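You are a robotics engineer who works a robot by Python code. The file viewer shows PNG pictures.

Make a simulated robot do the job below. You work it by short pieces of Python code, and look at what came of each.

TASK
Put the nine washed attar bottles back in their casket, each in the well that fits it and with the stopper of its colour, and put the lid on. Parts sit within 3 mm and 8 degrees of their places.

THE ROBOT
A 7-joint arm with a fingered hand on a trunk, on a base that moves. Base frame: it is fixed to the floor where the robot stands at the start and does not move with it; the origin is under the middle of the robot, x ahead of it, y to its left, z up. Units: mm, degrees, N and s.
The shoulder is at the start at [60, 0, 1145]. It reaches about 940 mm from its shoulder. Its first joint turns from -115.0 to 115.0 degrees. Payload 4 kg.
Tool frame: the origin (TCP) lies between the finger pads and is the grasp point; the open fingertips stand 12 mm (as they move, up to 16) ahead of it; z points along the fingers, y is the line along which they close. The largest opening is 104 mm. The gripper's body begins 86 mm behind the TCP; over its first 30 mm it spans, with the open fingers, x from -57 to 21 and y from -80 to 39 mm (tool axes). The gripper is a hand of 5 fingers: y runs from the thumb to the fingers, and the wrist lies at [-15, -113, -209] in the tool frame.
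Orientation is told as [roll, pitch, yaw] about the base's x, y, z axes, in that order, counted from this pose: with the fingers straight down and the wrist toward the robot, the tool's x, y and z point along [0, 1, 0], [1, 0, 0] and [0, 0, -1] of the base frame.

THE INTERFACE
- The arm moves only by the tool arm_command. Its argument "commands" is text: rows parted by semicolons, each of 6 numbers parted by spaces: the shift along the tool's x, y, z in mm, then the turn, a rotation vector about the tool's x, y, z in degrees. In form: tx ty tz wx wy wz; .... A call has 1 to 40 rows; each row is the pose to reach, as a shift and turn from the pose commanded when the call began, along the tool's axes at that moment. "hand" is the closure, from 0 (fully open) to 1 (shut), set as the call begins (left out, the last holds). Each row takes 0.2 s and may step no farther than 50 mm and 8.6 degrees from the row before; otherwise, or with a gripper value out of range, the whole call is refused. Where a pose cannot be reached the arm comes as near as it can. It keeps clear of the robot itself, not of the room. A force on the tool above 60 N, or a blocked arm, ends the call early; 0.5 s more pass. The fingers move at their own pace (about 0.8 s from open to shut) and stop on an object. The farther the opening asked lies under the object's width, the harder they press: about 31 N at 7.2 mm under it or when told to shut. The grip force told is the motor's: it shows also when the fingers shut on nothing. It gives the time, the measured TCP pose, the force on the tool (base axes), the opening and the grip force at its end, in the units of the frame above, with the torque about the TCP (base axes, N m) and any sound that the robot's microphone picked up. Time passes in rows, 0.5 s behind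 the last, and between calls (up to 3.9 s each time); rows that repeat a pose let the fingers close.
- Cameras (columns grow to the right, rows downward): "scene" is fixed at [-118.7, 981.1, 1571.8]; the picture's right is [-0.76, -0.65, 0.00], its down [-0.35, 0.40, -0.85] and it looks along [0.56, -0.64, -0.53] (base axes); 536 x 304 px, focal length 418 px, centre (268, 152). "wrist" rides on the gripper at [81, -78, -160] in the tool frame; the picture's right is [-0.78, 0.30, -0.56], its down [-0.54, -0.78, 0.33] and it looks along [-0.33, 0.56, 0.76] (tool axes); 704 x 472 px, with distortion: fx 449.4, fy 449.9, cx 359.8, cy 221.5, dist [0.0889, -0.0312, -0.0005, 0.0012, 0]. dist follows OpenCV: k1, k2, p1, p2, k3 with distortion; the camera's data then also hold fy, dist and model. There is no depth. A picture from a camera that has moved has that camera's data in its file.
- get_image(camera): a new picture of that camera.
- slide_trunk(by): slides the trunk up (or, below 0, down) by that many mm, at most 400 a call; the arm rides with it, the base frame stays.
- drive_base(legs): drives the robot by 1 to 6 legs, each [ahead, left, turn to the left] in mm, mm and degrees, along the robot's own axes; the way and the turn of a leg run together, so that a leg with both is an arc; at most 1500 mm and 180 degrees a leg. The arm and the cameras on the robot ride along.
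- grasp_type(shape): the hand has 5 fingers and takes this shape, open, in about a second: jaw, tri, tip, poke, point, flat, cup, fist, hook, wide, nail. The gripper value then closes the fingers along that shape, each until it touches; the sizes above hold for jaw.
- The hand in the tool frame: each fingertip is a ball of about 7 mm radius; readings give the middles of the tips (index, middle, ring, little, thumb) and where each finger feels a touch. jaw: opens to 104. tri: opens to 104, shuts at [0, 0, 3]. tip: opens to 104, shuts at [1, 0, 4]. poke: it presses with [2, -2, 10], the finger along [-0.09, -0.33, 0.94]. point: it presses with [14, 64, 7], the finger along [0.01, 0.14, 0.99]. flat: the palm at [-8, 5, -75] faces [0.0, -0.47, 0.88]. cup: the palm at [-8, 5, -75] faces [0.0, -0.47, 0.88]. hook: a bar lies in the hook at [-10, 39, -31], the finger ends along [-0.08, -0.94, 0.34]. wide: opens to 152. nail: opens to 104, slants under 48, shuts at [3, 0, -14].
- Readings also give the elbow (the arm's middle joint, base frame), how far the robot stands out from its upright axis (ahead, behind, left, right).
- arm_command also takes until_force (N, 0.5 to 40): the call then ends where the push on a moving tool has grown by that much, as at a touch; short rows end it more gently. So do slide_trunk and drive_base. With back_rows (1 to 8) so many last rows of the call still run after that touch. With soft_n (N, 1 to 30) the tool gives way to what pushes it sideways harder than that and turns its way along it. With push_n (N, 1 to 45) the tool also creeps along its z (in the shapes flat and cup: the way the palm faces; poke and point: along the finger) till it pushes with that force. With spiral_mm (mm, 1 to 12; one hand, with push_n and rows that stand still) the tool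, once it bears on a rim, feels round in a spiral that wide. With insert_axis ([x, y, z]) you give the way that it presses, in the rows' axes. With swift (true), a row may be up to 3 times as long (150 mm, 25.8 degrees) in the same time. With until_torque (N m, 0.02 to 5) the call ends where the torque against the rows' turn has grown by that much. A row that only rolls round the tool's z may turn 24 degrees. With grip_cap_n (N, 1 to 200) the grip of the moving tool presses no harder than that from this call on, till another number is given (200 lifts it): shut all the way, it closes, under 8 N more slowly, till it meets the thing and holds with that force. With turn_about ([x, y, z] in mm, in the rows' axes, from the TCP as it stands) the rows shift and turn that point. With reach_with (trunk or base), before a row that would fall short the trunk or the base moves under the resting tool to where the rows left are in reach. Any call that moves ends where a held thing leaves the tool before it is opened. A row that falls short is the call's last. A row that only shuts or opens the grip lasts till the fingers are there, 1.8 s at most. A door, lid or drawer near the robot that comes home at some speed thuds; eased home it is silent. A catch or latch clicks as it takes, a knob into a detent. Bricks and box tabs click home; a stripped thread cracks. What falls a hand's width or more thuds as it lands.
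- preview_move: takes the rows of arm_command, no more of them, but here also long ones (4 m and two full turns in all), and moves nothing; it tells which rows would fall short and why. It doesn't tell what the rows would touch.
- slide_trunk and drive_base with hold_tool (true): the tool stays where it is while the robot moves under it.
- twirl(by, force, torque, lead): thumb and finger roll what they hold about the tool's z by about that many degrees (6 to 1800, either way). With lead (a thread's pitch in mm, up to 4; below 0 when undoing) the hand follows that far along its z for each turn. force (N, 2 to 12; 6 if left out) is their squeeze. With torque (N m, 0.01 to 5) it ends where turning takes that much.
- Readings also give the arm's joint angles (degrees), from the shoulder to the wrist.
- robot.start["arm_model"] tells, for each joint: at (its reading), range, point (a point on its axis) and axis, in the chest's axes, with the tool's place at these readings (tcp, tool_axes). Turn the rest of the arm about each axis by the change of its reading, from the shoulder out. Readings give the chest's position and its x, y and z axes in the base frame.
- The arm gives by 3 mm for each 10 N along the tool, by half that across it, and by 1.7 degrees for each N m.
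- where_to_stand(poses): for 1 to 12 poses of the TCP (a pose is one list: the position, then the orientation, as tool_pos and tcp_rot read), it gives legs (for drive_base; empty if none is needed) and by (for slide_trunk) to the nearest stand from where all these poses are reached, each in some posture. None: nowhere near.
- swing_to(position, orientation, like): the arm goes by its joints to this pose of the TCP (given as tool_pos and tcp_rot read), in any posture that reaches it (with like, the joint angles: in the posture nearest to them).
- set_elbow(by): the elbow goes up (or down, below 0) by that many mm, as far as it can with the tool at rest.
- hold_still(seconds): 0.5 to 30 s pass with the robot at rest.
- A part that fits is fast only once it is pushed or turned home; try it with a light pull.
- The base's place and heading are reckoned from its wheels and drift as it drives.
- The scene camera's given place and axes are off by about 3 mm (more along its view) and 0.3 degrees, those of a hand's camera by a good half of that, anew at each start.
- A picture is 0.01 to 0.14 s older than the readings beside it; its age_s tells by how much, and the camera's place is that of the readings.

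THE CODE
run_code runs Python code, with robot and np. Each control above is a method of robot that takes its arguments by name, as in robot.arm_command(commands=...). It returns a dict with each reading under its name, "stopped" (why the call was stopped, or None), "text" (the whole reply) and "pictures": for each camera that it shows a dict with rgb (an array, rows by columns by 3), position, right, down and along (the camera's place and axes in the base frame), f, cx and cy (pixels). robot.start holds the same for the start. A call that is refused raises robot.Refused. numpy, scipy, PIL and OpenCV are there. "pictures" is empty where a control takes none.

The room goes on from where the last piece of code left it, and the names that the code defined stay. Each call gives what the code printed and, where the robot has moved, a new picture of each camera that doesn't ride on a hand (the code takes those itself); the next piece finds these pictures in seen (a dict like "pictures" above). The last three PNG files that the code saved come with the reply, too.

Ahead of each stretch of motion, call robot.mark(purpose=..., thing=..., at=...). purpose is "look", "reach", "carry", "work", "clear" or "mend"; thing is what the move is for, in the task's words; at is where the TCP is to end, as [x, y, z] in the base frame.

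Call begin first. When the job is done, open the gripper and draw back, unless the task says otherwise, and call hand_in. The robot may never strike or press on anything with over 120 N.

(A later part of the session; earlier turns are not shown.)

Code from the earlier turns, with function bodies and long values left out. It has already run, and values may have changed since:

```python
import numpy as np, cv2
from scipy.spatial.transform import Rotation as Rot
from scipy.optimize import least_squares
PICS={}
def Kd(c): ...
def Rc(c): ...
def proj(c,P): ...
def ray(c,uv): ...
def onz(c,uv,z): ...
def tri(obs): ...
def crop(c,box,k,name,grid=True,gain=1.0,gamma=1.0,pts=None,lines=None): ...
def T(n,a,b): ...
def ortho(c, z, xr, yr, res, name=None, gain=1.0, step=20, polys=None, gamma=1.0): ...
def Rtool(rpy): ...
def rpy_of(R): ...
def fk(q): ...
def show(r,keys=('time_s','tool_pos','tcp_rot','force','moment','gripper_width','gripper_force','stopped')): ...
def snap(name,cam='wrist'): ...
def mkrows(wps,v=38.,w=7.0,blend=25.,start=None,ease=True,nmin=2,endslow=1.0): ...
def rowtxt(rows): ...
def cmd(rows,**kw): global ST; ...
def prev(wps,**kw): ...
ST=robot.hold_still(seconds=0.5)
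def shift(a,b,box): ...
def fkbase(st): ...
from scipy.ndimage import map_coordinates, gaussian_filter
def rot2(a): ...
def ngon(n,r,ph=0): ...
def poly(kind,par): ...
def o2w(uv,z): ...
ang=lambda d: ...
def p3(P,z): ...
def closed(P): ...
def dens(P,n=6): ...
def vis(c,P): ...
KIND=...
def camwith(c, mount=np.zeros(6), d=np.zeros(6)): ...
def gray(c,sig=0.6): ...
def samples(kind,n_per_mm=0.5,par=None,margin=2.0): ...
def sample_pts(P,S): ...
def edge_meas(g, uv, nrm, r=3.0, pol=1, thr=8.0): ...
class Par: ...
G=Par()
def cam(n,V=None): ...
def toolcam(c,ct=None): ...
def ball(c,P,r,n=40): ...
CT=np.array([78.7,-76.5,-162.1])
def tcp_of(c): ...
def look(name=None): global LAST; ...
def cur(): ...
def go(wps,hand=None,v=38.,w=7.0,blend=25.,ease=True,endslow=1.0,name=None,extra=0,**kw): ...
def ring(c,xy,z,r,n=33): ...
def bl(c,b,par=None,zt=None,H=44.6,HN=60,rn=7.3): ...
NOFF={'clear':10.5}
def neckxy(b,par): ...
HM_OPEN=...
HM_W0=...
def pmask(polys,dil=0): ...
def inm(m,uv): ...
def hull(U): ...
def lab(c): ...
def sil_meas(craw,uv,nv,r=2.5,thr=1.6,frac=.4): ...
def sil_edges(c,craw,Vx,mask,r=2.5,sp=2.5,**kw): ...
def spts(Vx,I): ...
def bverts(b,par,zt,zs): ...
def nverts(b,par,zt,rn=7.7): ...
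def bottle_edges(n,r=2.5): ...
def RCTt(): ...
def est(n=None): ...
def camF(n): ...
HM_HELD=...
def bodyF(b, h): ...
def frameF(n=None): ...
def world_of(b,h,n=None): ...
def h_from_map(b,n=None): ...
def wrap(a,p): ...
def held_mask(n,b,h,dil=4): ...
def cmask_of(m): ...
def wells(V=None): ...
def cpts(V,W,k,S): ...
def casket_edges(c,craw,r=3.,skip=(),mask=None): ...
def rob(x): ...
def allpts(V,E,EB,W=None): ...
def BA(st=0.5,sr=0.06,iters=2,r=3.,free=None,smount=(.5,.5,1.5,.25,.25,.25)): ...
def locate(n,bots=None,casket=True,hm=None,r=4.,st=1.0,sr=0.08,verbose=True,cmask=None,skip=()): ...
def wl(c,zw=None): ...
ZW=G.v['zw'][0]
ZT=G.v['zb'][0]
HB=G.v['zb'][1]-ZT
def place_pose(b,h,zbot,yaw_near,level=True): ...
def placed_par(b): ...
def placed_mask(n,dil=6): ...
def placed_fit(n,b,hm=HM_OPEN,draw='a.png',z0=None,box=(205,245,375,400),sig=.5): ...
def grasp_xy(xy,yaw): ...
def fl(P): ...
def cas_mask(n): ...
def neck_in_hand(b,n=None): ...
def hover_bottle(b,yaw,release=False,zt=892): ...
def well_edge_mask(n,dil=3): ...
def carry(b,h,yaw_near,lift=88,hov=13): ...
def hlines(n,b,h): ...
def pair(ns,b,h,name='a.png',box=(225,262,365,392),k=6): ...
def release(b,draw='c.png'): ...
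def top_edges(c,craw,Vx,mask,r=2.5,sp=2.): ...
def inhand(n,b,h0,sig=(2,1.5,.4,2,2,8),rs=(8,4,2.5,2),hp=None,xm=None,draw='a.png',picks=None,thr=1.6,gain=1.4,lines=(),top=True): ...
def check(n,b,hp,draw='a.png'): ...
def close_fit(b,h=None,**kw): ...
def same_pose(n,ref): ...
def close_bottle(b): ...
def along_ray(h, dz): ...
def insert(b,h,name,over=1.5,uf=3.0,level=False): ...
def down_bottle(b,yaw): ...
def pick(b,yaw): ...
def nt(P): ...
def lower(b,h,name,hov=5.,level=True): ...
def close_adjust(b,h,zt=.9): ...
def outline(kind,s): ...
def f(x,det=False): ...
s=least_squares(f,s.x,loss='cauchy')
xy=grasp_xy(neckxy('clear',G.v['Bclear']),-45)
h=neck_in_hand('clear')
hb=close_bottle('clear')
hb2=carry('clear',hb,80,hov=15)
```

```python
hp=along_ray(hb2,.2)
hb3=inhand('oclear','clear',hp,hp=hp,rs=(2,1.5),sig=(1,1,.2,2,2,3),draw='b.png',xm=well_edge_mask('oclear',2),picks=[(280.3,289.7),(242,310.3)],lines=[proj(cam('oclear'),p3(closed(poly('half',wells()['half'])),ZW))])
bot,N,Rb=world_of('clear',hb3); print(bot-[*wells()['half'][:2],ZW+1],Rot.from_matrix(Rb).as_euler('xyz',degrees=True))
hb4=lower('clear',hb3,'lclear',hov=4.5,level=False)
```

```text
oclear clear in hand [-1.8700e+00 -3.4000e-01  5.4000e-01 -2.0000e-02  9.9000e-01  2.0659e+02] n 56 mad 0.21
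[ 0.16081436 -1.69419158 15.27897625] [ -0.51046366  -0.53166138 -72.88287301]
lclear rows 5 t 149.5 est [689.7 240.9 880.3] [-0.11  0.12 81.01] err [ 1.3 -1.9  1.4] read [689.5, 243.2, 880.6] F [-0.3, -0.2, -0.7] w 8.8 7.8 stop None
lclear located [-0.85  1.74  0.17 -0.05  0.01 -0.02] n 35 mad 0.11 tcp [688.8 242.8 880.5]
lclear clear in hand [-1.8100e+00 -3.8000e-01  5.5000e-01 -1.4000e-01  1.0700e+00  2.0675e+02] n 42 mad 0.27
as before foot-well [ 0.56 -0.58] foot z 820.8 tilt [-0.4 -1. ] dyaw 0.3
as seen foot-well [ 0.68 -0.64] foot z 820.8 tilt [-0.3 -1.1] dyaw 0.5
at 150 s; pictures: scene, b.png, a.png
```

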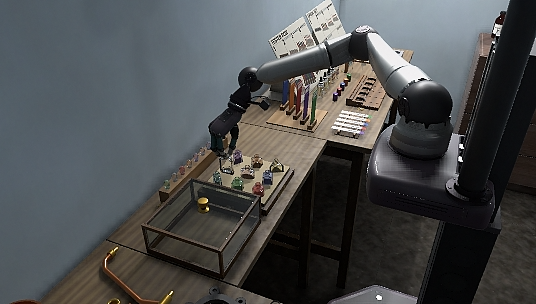

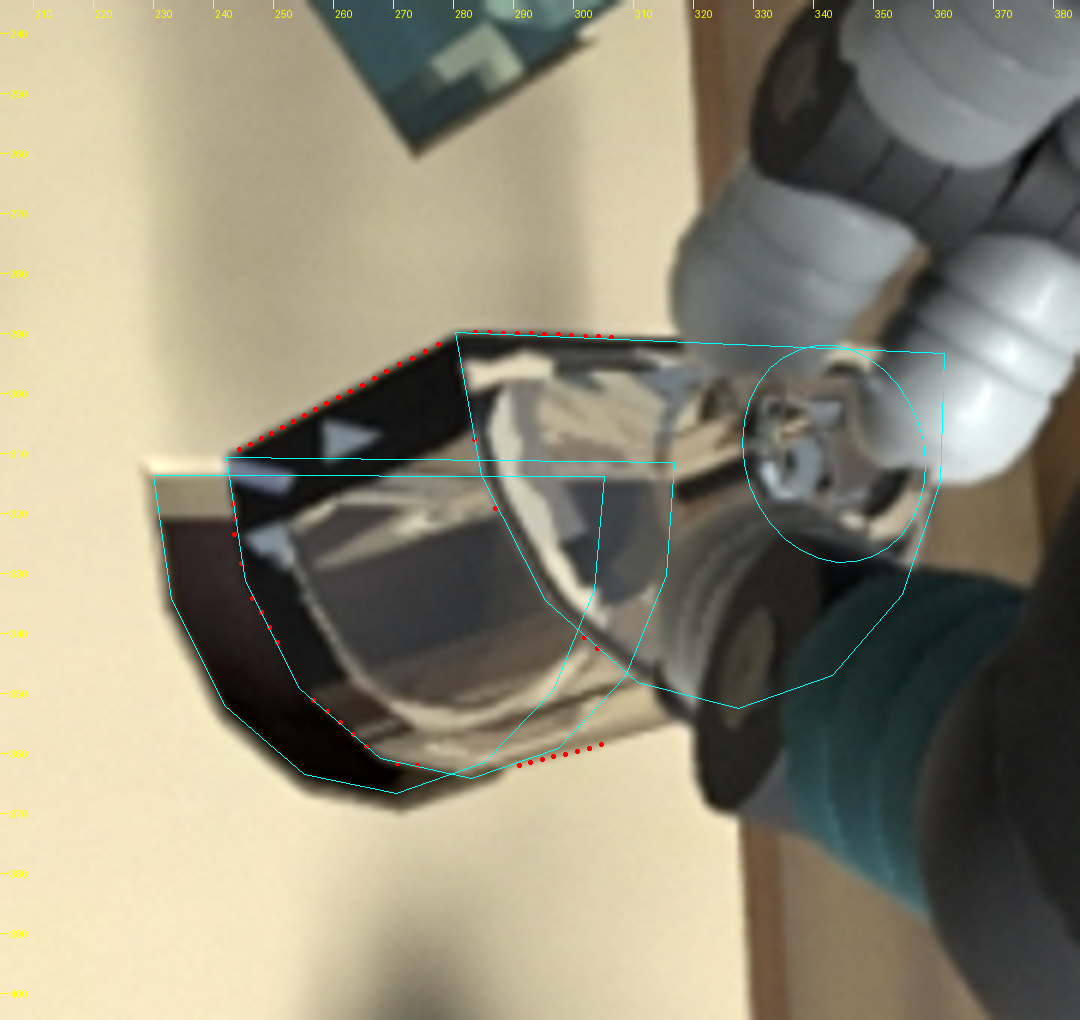

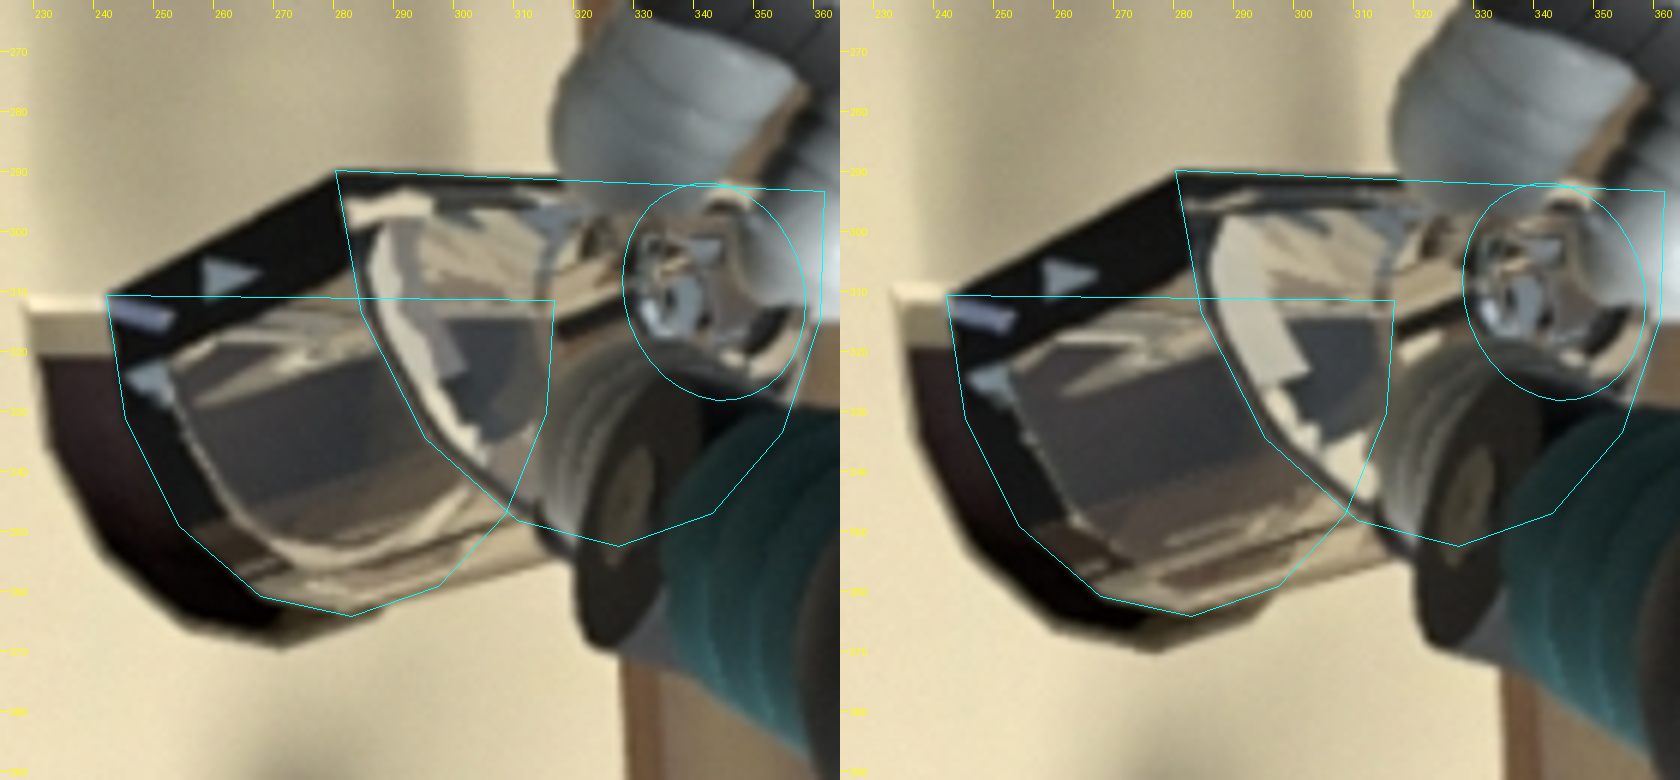

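```python
h5=hb4.copy(); h5[5]+=.7
r_=insert('clear',h5,'iclear',uf=3.5)
```

```text
before: foot-well [ 0.55 -0.69] z 820.8
iclear located [-1.48  1.52  0.58 -0.05  0.02 -0.04] n 21 mad 0.1 tcp [687.8 241.7 854.3]
t 152.8 stop stopped in row 12: the force on the tool changed by as much as was asked; the commanded pose now lies on the row's line, as far along as the tool got F [-1.6, -1.5, 2.3] M [-0.01, 0.0, -0.02] w 6.4 7.3 foot (if not slipped) [-0.15 -1.62] above floor 2.5 None
at 153 s; pictures: scene, a.png
```

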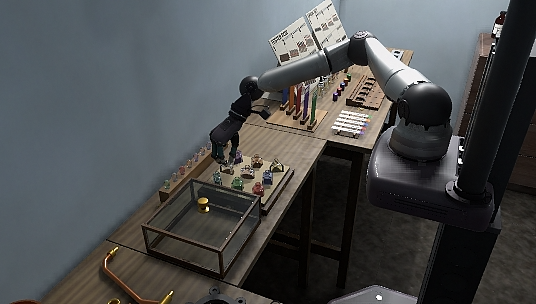

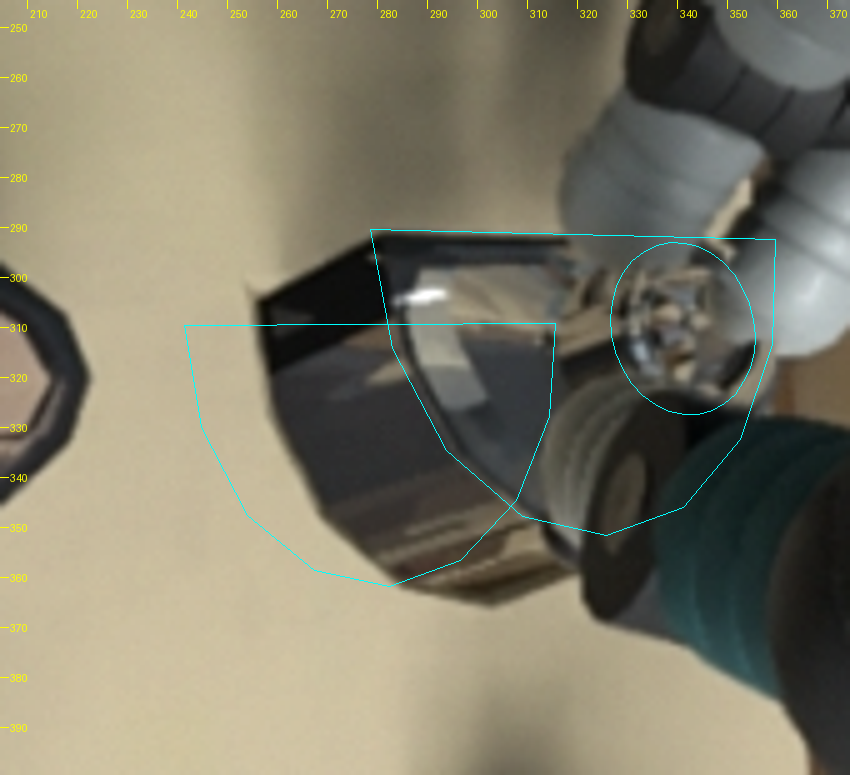

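```python
def placed_par(b):
    W=wells()[KIND[b]].copy()
    if b=='clear': W[:2]+=rot2(W[2])@[.6,0]
    return np.r_[W[:3],G.v['B'+b][3:]]
release('clear')
crop(PICS['oteal'],(95,35,315,165),7,'a.png',gain=1.4)
crop(PICS['opurple'],(0,0,460,260),3,'b.png',gain=1.3)
```

```text
rclear located [ 0.55  0.17  0.4  -0.   -0.02  0.01] n 3 mad 0.18 tcp [689.5 240.3 851.6]
rclear clear in well: dx,dy,dyaw,foot z [ 1.1200e+00 -1.9500e+00  2.7000e-01  7.9306e+02] 49
at 154 s; pictures: scene, c.png, a.png, b.png
```

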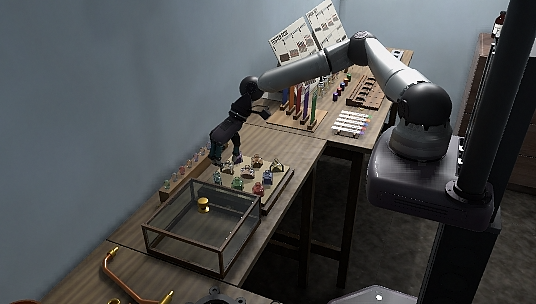

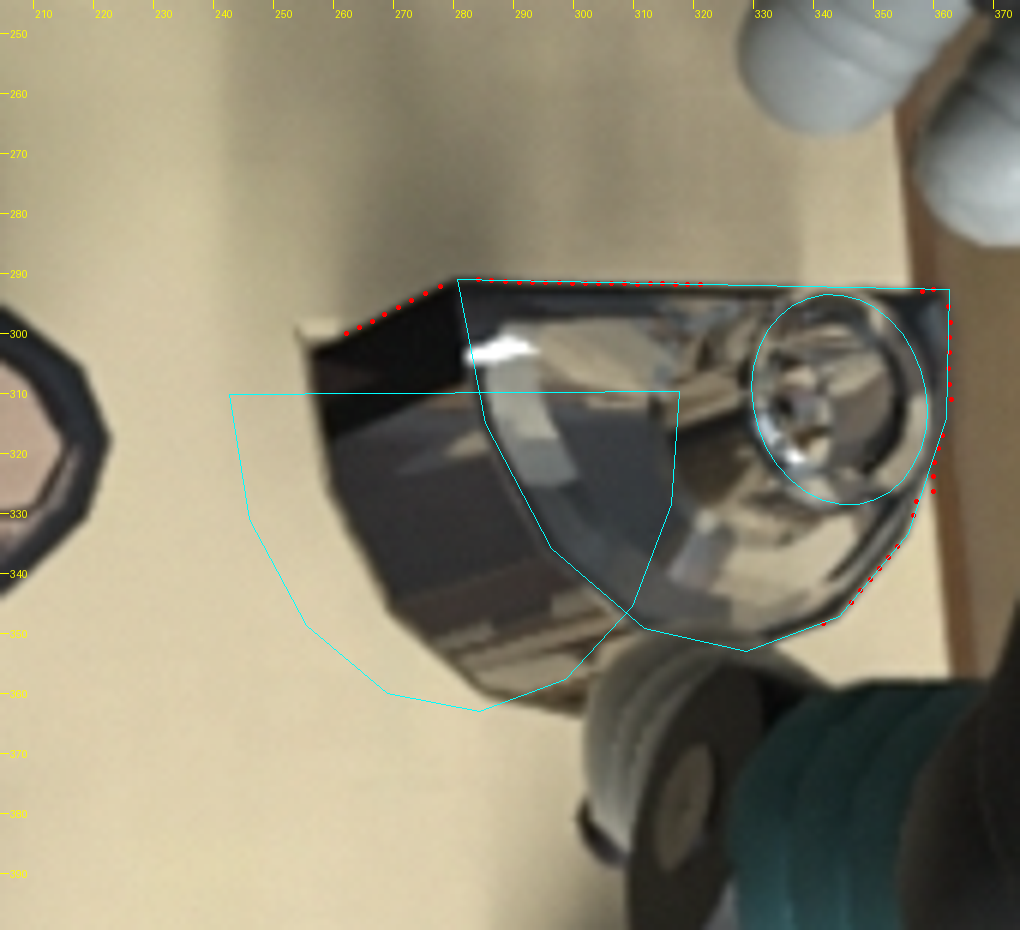

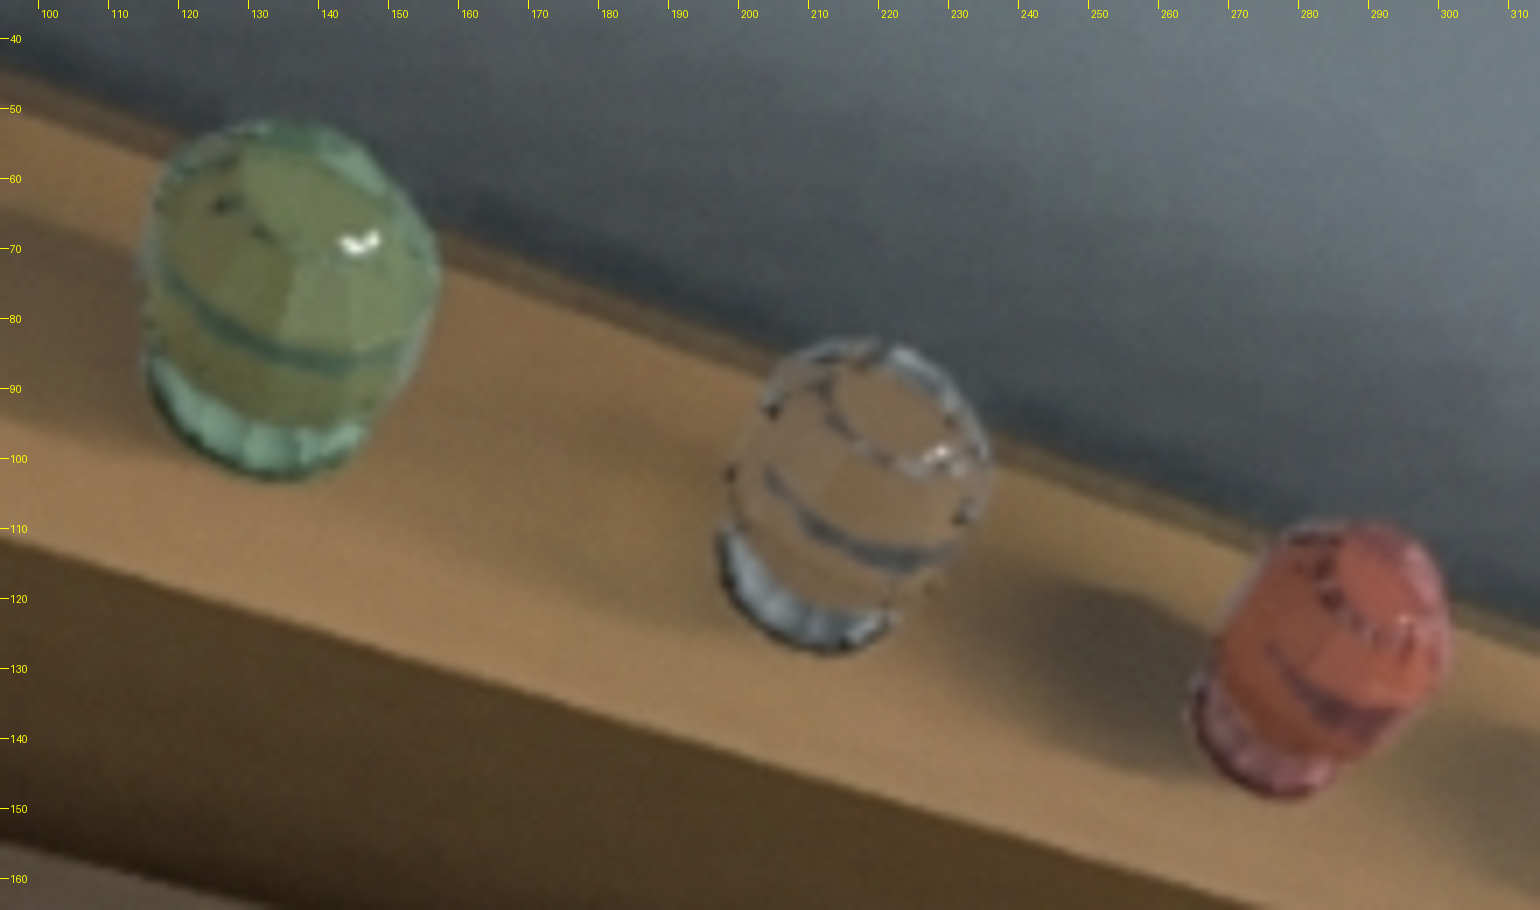

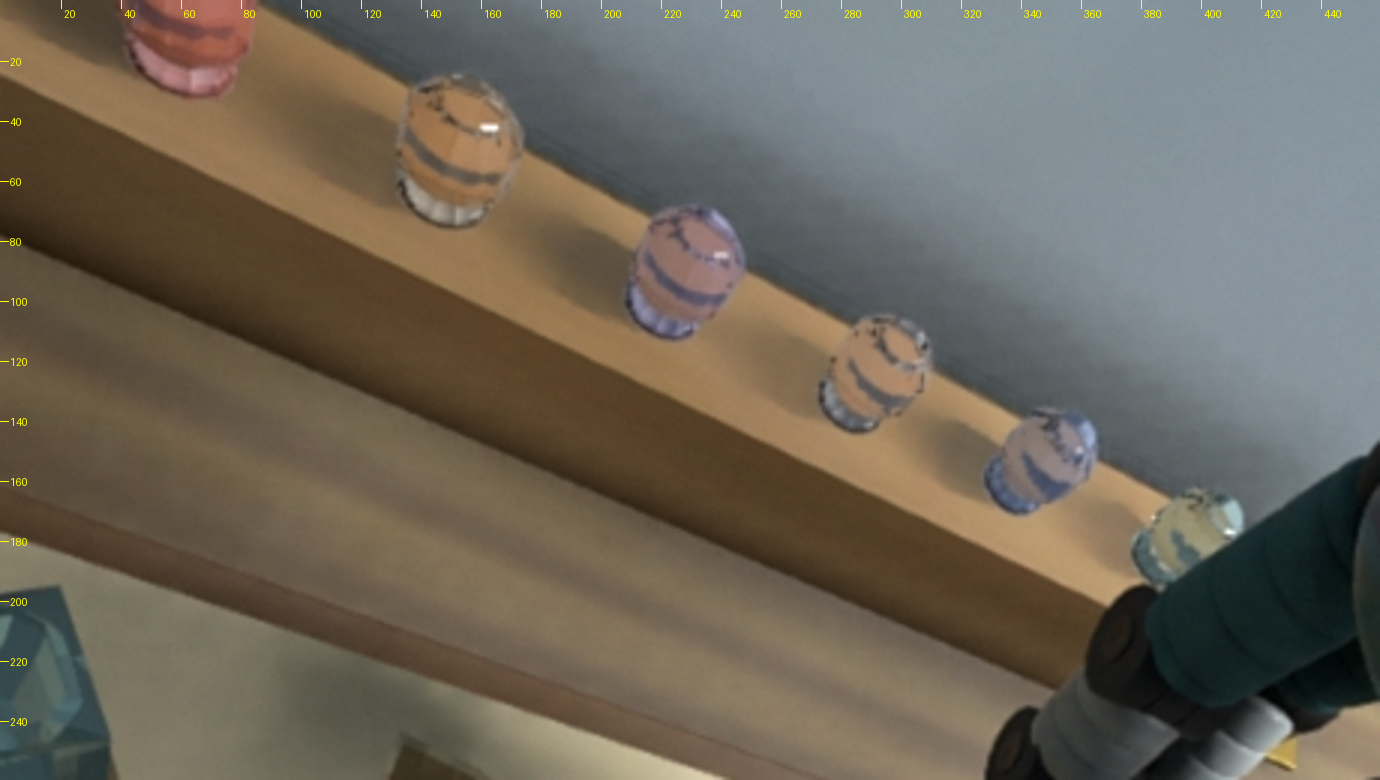

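```python
def TT(name,o):
    P,e=tri([(cam(n),np.array(u,float)) for n,u in o.items()]); print(name,P.round(1),nt(P),[x.tolist() for x in e]); return P
fl_=TT('rack front-left',{'w1':(118,48),'oteal':(78,106.5),'oclear':(388,98.5)})
bl_=TT('rack back-left',{'w1':(137,27),'oteal':(93,49.5)})
fr_=TT('rack front-right',{'w1':(409,249.5),'w2':(357.5,171.5),'hclear':(86,408.5)})
br_=TT('rack back-right',{'w2':(368,149),'hclear':(25.7,324)})
sg=TT('green',{'w1':(154,44),'oteal':(135.5,77),'oclear':(419,117.5)})
TT('red',{'w1':(230.5,99.5),'oteal':(283.5,128.5),'igreen':(403.5,102.5)})
TT('purple',{'w1':(295.5,147.5),'w2':(219.5,38),'opurple':(228,90),'oteal':(390,165)})
TT('blue',{'w2':(292.5,94.5),'opurple':(346.5,153),'o1':(477,107)})
sy=TT('yellow',{'w1':(406,227),'w2':(355,143.5)})
crop(PICS['opurple'],(120,15,370,180),6,'a.png',gain=1.3)
crop(PICS['hteal'],(0,0,460,300),3,'b.png',gain=1.3)
```

```text
rack front-left [729.5 441.8 824.6] [[828. 205. 825.]] [[0.6, 0.1], [-0.2, -0.8], [-0.7, -0.2]]
rack back-left [755.6 449.4 833.3] [[855. 204. 833.]] [[0.7, -0.9], [-0.7, 2.2]]
rack front-right [836.9  98.4 825. ] [[ 828. -155.  825.]] [[-0.4, 0.8], [0.7, -0.5], [-1.6, 0.1]]
rack back-right [871.2 108.3 823.9] [[ 864. -156.  824.]] [[-0.1, -0.2], [0.9, -0.2]]
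green [752.8 427.6 837.5] [[846. 184. 838.]] [[-0.1, -0.3], [0.4, -0.0], [-0.3, 0.1]]
red [777.1 351.4 836.6] [[846. 104. 837.]] [[-0.2, -0.0], [0.0, -0.3], [0.1, 0.2]]
purple [800.3 275.2 837. ] [[846.  25. 837.]] [[0.4, -0.2], [-0.1, 0.4], [-1.0, 0.2], [0.3, -0.3]]
blue [824.9 198.6 836.5] [[847. -56. 837.]] [[-0.1, 0.4], [0.1, -0.2], [0.1, -0.3]]
yellow [848.3 122.4 836.3] [[ 846. -135.  836.]] [[0.1, -0.1], [-0.1, 0.1]]
at 154 s; pictures: a.png, b.png
```

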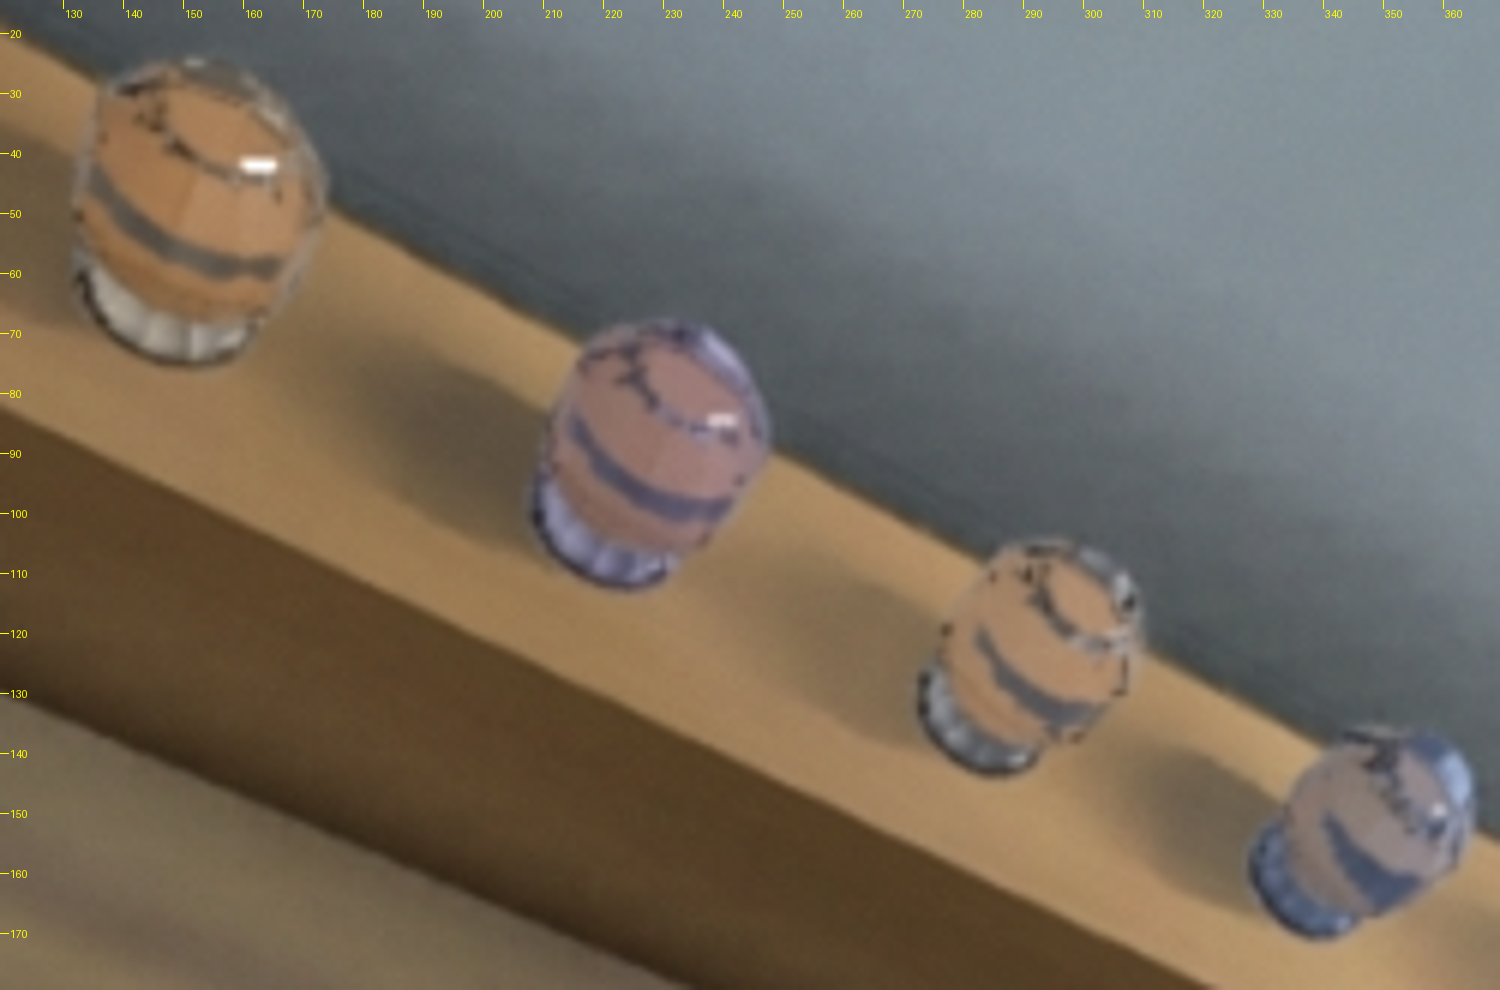

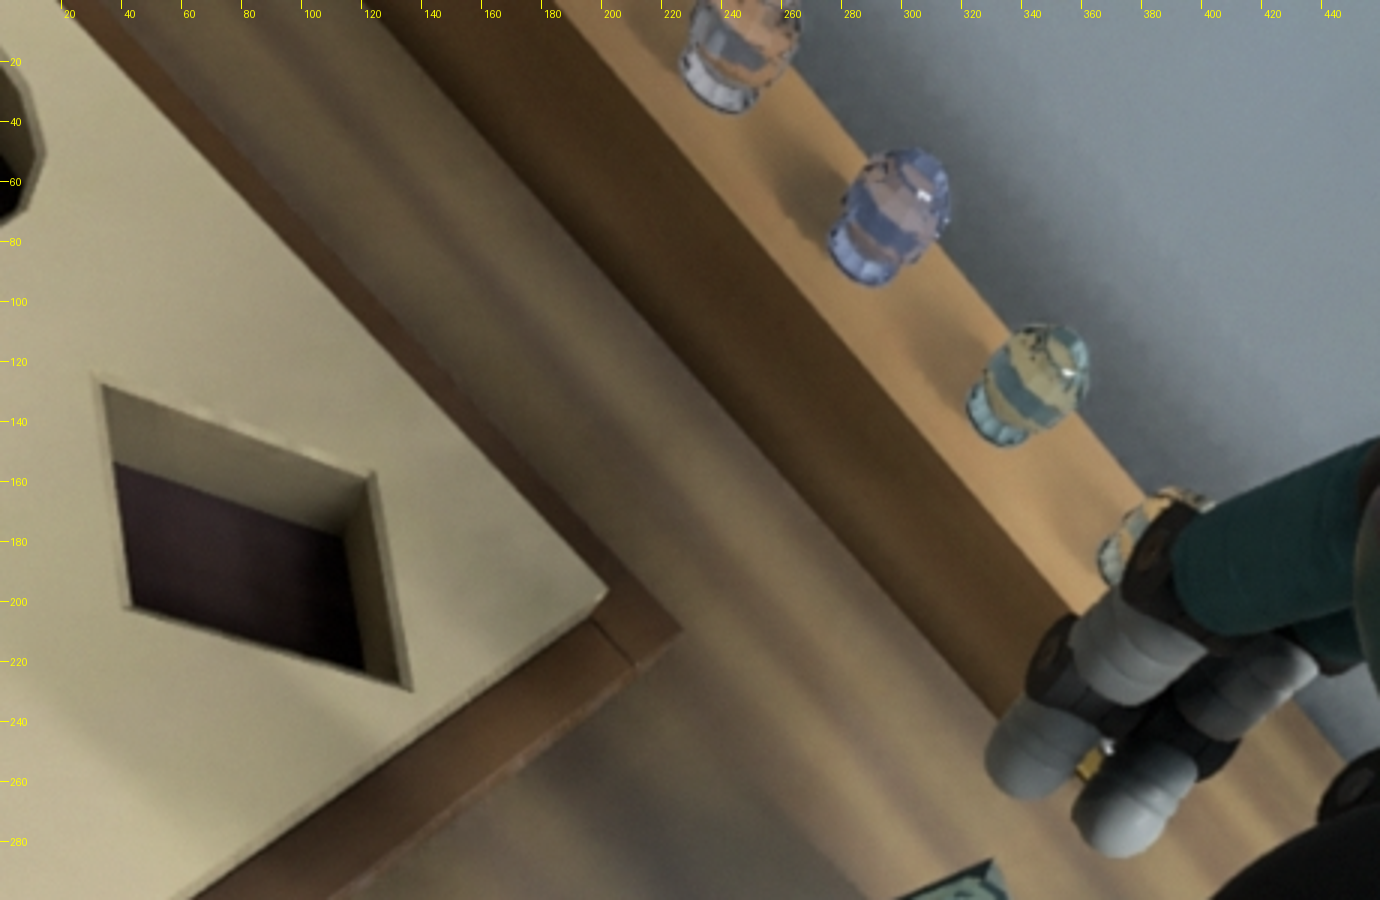

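```python
ORDER=['green','clear','red','orange','purple','pink','blue','teal','yellow']
RK=np.array([*(rot2(17.3)@[846,24.5]),17.3,18.,180.,824.7])
def stop_xy(b,RK_=None):
    r=RK if RK_ is None else RK_; return r[:2]+rot2(r[2])@[0,160-40*ORDER.index(b)]
PROF=np.array([7.5,9.2,12.,5.5,22.])  # collar radius, widest radius and height, top radius and height
def head_local(pr,n=16): return np.r_[p3(ngon(n,pr[0]),0),p3(ngon(n,pr[1]),pr[2]-1.),p3(ngon(n,pr[1]),pr[2]+1.),p3(ngon(n,pr[3]),pr[4])]
ONRACK=list(ORDER)
def rack_pts(r,S):
    P=poly('rect',r[:5]); return p3(sample_pts(P,S),r[5])
def rack_edges(c,craw,mask,r=3.):
    P=poly('rect',RK[:5]); S=np.array([(i,s) for i in range(4) for s in (np.linspace(.12,.88,8) if i in(0,2) else np.linspace(.01,.99,90))]); Q=rack_pts(RK,S)
    i=S[:,0].astype(int); tn=P[(i+1)%4]-P[i]; tn/=np.linalg.norm(tn,axis=1,keepdims=True); o=np.c_[tn[:,1],-tn[:,0]]
    m=vis(c,Q); S,Q,tn,o=S[m],Q[m],tn[m],o[m]
    if not len(S): return None
    uv=proj(c,Q); tv=proj(c,Q+p3(tn,0)*.5)-uv; tv/=np.linalg.norm(tv,axis=1,keepdims=True); nv=np.c_[tv[:,1],-tv[:,0]]
    nv*=-np.sign(((proj(c,Q+p3(o,0)*.5)-uv)*nv).sum(1))[:,None]
    red=craw.setdefault('_r',gaussian_filter(craw['rgb'][...,0].astype(float),.6))
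    e,ok,b,_=edge_meas(red,uv,nv,r,1,5); ok&=~inm(mask,uv)
    return S[ok],e[ok],nv[ok]
def stop_mask(c,bs,dil=4):
    Hs=[]
    for b in bs:
        V=head_local(PROF)+[*stop_xy(b),RK[5]]
        if vis(c,V).all(): Hs.append(hull(proj(c,V)))
    return pmask(Hs,dil)
RP=['w1','w2','o1','ogreen','oteal','opurple','oclear','hteal','gteal','opink','oorange']
def handmask(n): return pmask([HM_OPEN,HM_HELD] if n!='w1' else [HM_W0],5)
for it,r in enumerate((4,3,2.5,2)):
    EE={}
    for n in RP:
        c=cam(n); hm=handmask(n); L=[]
        for b in ORDER:
            V=head_local(PROF)+[*stop_xy(b),RK[5]]
            if vis(c,V).all():
                I,e,nv=sil_edges(c,PICS[n],V,hm,r,sp=2.)
                k=(I[:,0]//16==0)!=(I[:,1]//16==0)
                if (~k).sum(): L.append((b,I[~k],e[~k],nv[~k]))
        EE[n]=(L,rack_edges(c,PICS[n],np.maximum(hm,stop_mask(c,ORDER)),r))
    def f(x,det=False):
        rk,pr=x[:6],x[6:11]; H=head_local(pr); R=[]; D={}
        for n,(L,re) in EE.items():
            Q=[spts(H+[*stop_xy(b,rk),rk[5]],I) for b,I,e,nv in L]+[rack_pts(rk,re[0])]
            y=((proj(cam(n),np.concatenate(Q))-np.concatenate([a[2] for a in L]+[re[1]]))*np.concatenate([a[3] for a in L]+[re[2]])).sum(1); D[n]=y; R.append(rob(y/.8))
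        return D if det else np.concatenate(R)
    s=least_squares(f,np.r_[RK,PROF],max_nfev=15); RK,PROF=s.x[:6],s.x[6:]
print(RK.round(2),PROF.round(2),{n:(len(y),round(np.median(np.abs(y))*1.48,2)) for n,y in f(s.x,True).items()})
def slines(c,bs):
    L=[]
    for b in bs:
        V=head_local(PROF)+[*stop_xy(b),RK[5]]
        if vis(c,V).all(): L+=[proj(c,closed(V[i*16:i*16+16])) for i in (0,1,3)]
    P=p3(dens(poly('rect',RK[:5]),30),RK[5]); m=vis(c,P); L.append(proj(c,P[m])); return L
crop(PICS['opurple'],(120,15,370,180),6,'a.png',gain=1.3,lines=slines(cam('opurple'),ORDER))
crop(PICS['hteal'],(215,0,400,200),6,'b.png',gain=1.3,lines=slines(cam('hteal'),ORDER))
```

```text
[800.28 274.84  17.25  18.18 180.36 824.65] [ 7.22  8.8  18.76  4.85 25.71] {'w1': (211, np.float64(0.29)), 'w2': (188, np.float64(0.09)), 'o1': (131, np.float64(0.21)), 'ogreen': (120, np.float64(0.21)), 'oteal': (152, np.float64(0.23)), 'opurple': (155, np.float64(0.48)), 'oclear': (49, np.float64(0.49)), 'hteal': (99, np.float64(0.24)), 'gteal': (94, np.float64(0.2)), 'opink': (133, np.float64(0.19)), 'oorange': (135, np.float64(0.16))}
at 154 s; pictures: a.png, b.png
```

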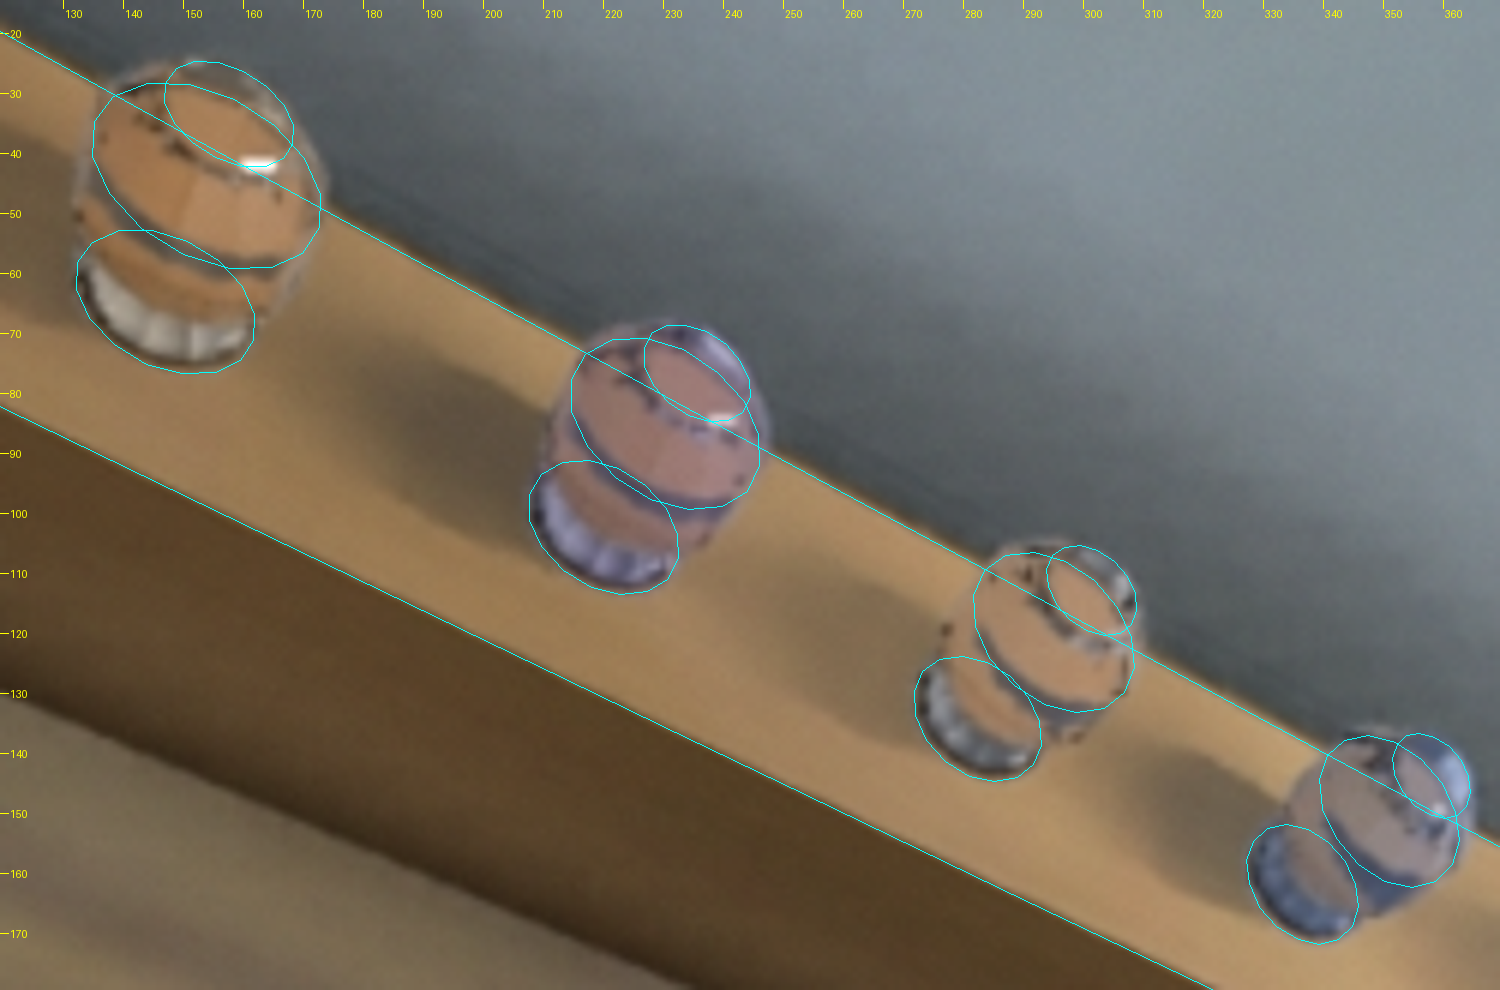

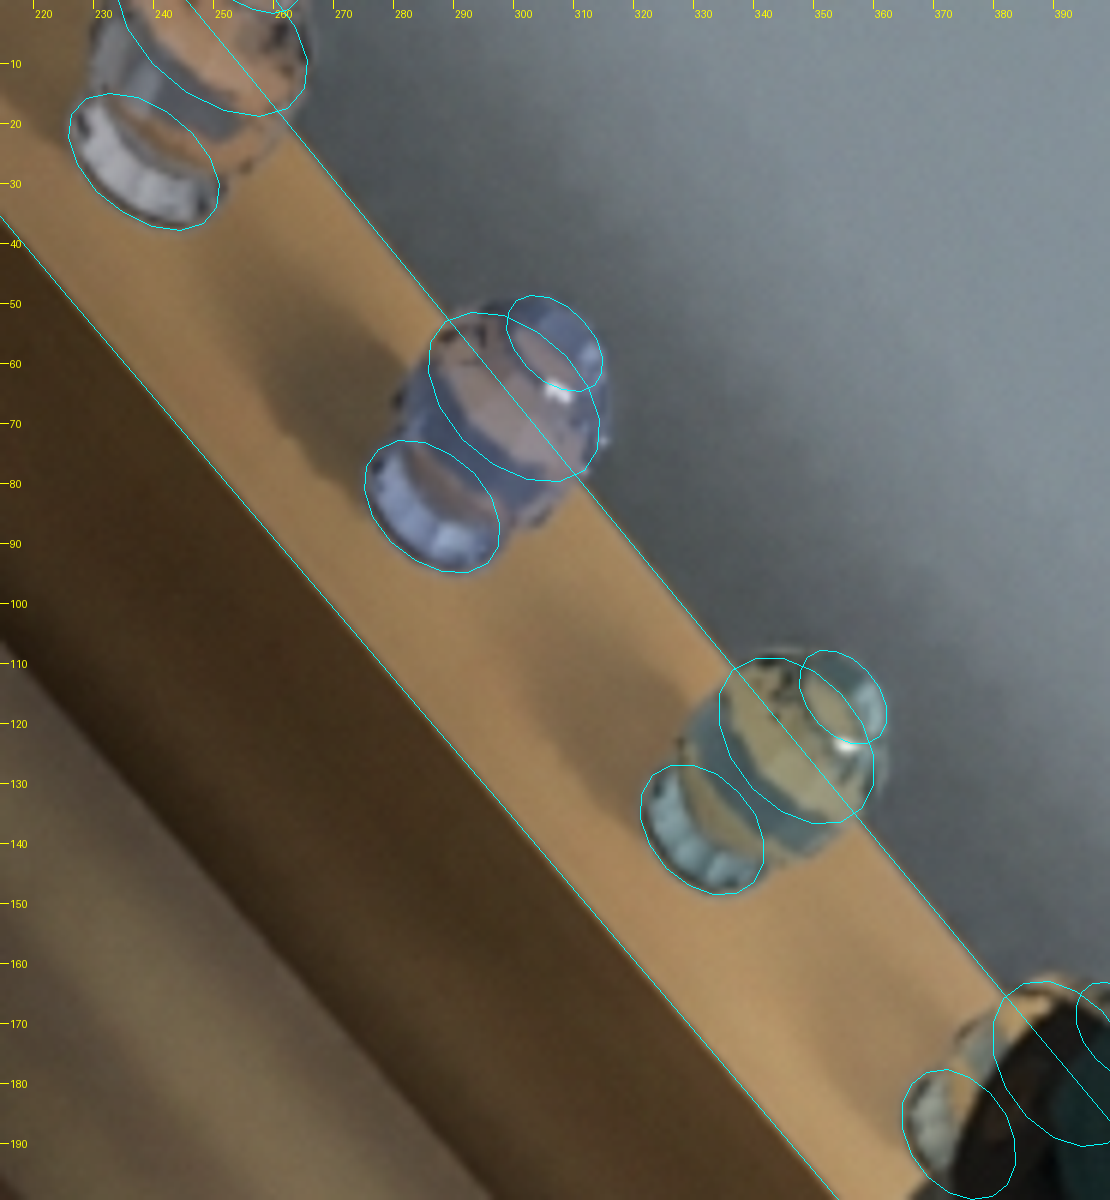

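```python
PROF=np.array([7.2,9.1,10.,5.3,25.7,20.])
def head_local(pr,n=16): return np.r_[p3(ngon(n,pr[0]),0),p3(ngon(n,pr[1]),pr[2]),p3(ngon(n,pr[1]),pr[5]),p3(ngon(n,pr[3]),pr[4])]
for it,r in enumerate((2.5,2,2)):
    EE={}
    for n in RP:
        c=cam(n); hm=handmask(n); L=[]
        for b in ORDER:
            V=head_local(PROF)+[*stop_xy(b),RK[5]]
            if vis(c,V).all():
                I,e,nv=sil_edges(c,PICS[n],V,hm,r,sp=2.,frac=.3)
                k=(I[:,0]//16==0)!=(I[:,1]//16==0)
                if (~k).sum(): L.append((b,I[~k],e[~k],nv[~k]))
        EE[n]=(L,rack_edges(c,PICS[n],np.maximum(hm,stop_mask(c,ORDER)),r))
    def f(x,det=False):
        rk,pr=x[:6],x[6:]; H=head_local(pr); R=[]; D={}
        for n,(L,re) in EE.items():
            Q=[spts(H+[*stop_xy(b,rk),rk[5]],I) for b,I,e,nv in L]+[rack_pts(rk,re[0])]
            y=((proj(cam(n),np.concatenate(Q))-np.concatenate([a[2] for a in L]+[re[1]]))*np.concatenate([a[3] for a in L]+[re[2]])).sum(1); D[n]=y; R.append(rob(y/.8))
        return D if det else np.concatenate(R)
    s=least_squares(f,np.r_[RK,PROF],max_nfev=15); RK,PROF=s.x[:6],s.x[6:]
print(RK.round(2),PROF.round(2))
def slines(c,bs):
    L=[]
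    for b in bs:
        V=head_local(PROF)+[*stop_xy(b),RK[5]]
        if vis(c,V).all(): L+=[proj(c,closed(V[i*16:i*16+16])) for i in (0,1,2,3)]
    P=p3(dens(poly('rect',RK[:5]),30),RK[5]); m=vis(c,P); L.append(proj(c,P[m])); return L
crop(PICS['hteal'],(215,0,400,200),6,'b.png',gain=1.3,lines=slines(cam('hteal'),ORDER))
print('bench back edge',nt(onz(cam('hclear'),[(2,246),(296,125)],ZT)),nt(onz(cam('oteal'),[(2,10),(100,44)],ZT)))
tc=toolcam(PICS['hclear'])
for uv,x in [((383,182),17),((349,219),16),((392,166),9),((372,190),9),((354,204),9),((480,137),8),((452,146),8),((420,158),9)]:
    d=ray(tc,uv)[0]; print(uv,(CT+d*(x-CT[0])/d[0]).round(0))
crop(PICS['hclear'],(300,110,520,300),6,'a.png',gain=1.2)
```

```text
[800.36 274.86  17.26  18.19 180.37 824.56] [ 7.2   8.91  8.42  4.75 25.82 19.57]
bench back edge [[ 904. -168.  783.]
 [ 903. -344.  783.]] [[902. 252. 783.]
 [903. 205. 783.]]
(383, 182) [ 17.  44. -29.]
(349, 219) [16. 34. -7.]
(392, 166) [  9.  68. -16.]
(372, 190) [ 9. 59. -4.]
(354, 204) [ 9. 57. 11.]
(480, 137) [  8.  48. -73.]
(452, 146) [  8.  54. -58.]
(420, 158) [  9.  59. -39.]
at 154 s; pictures: b.png, a.png
```

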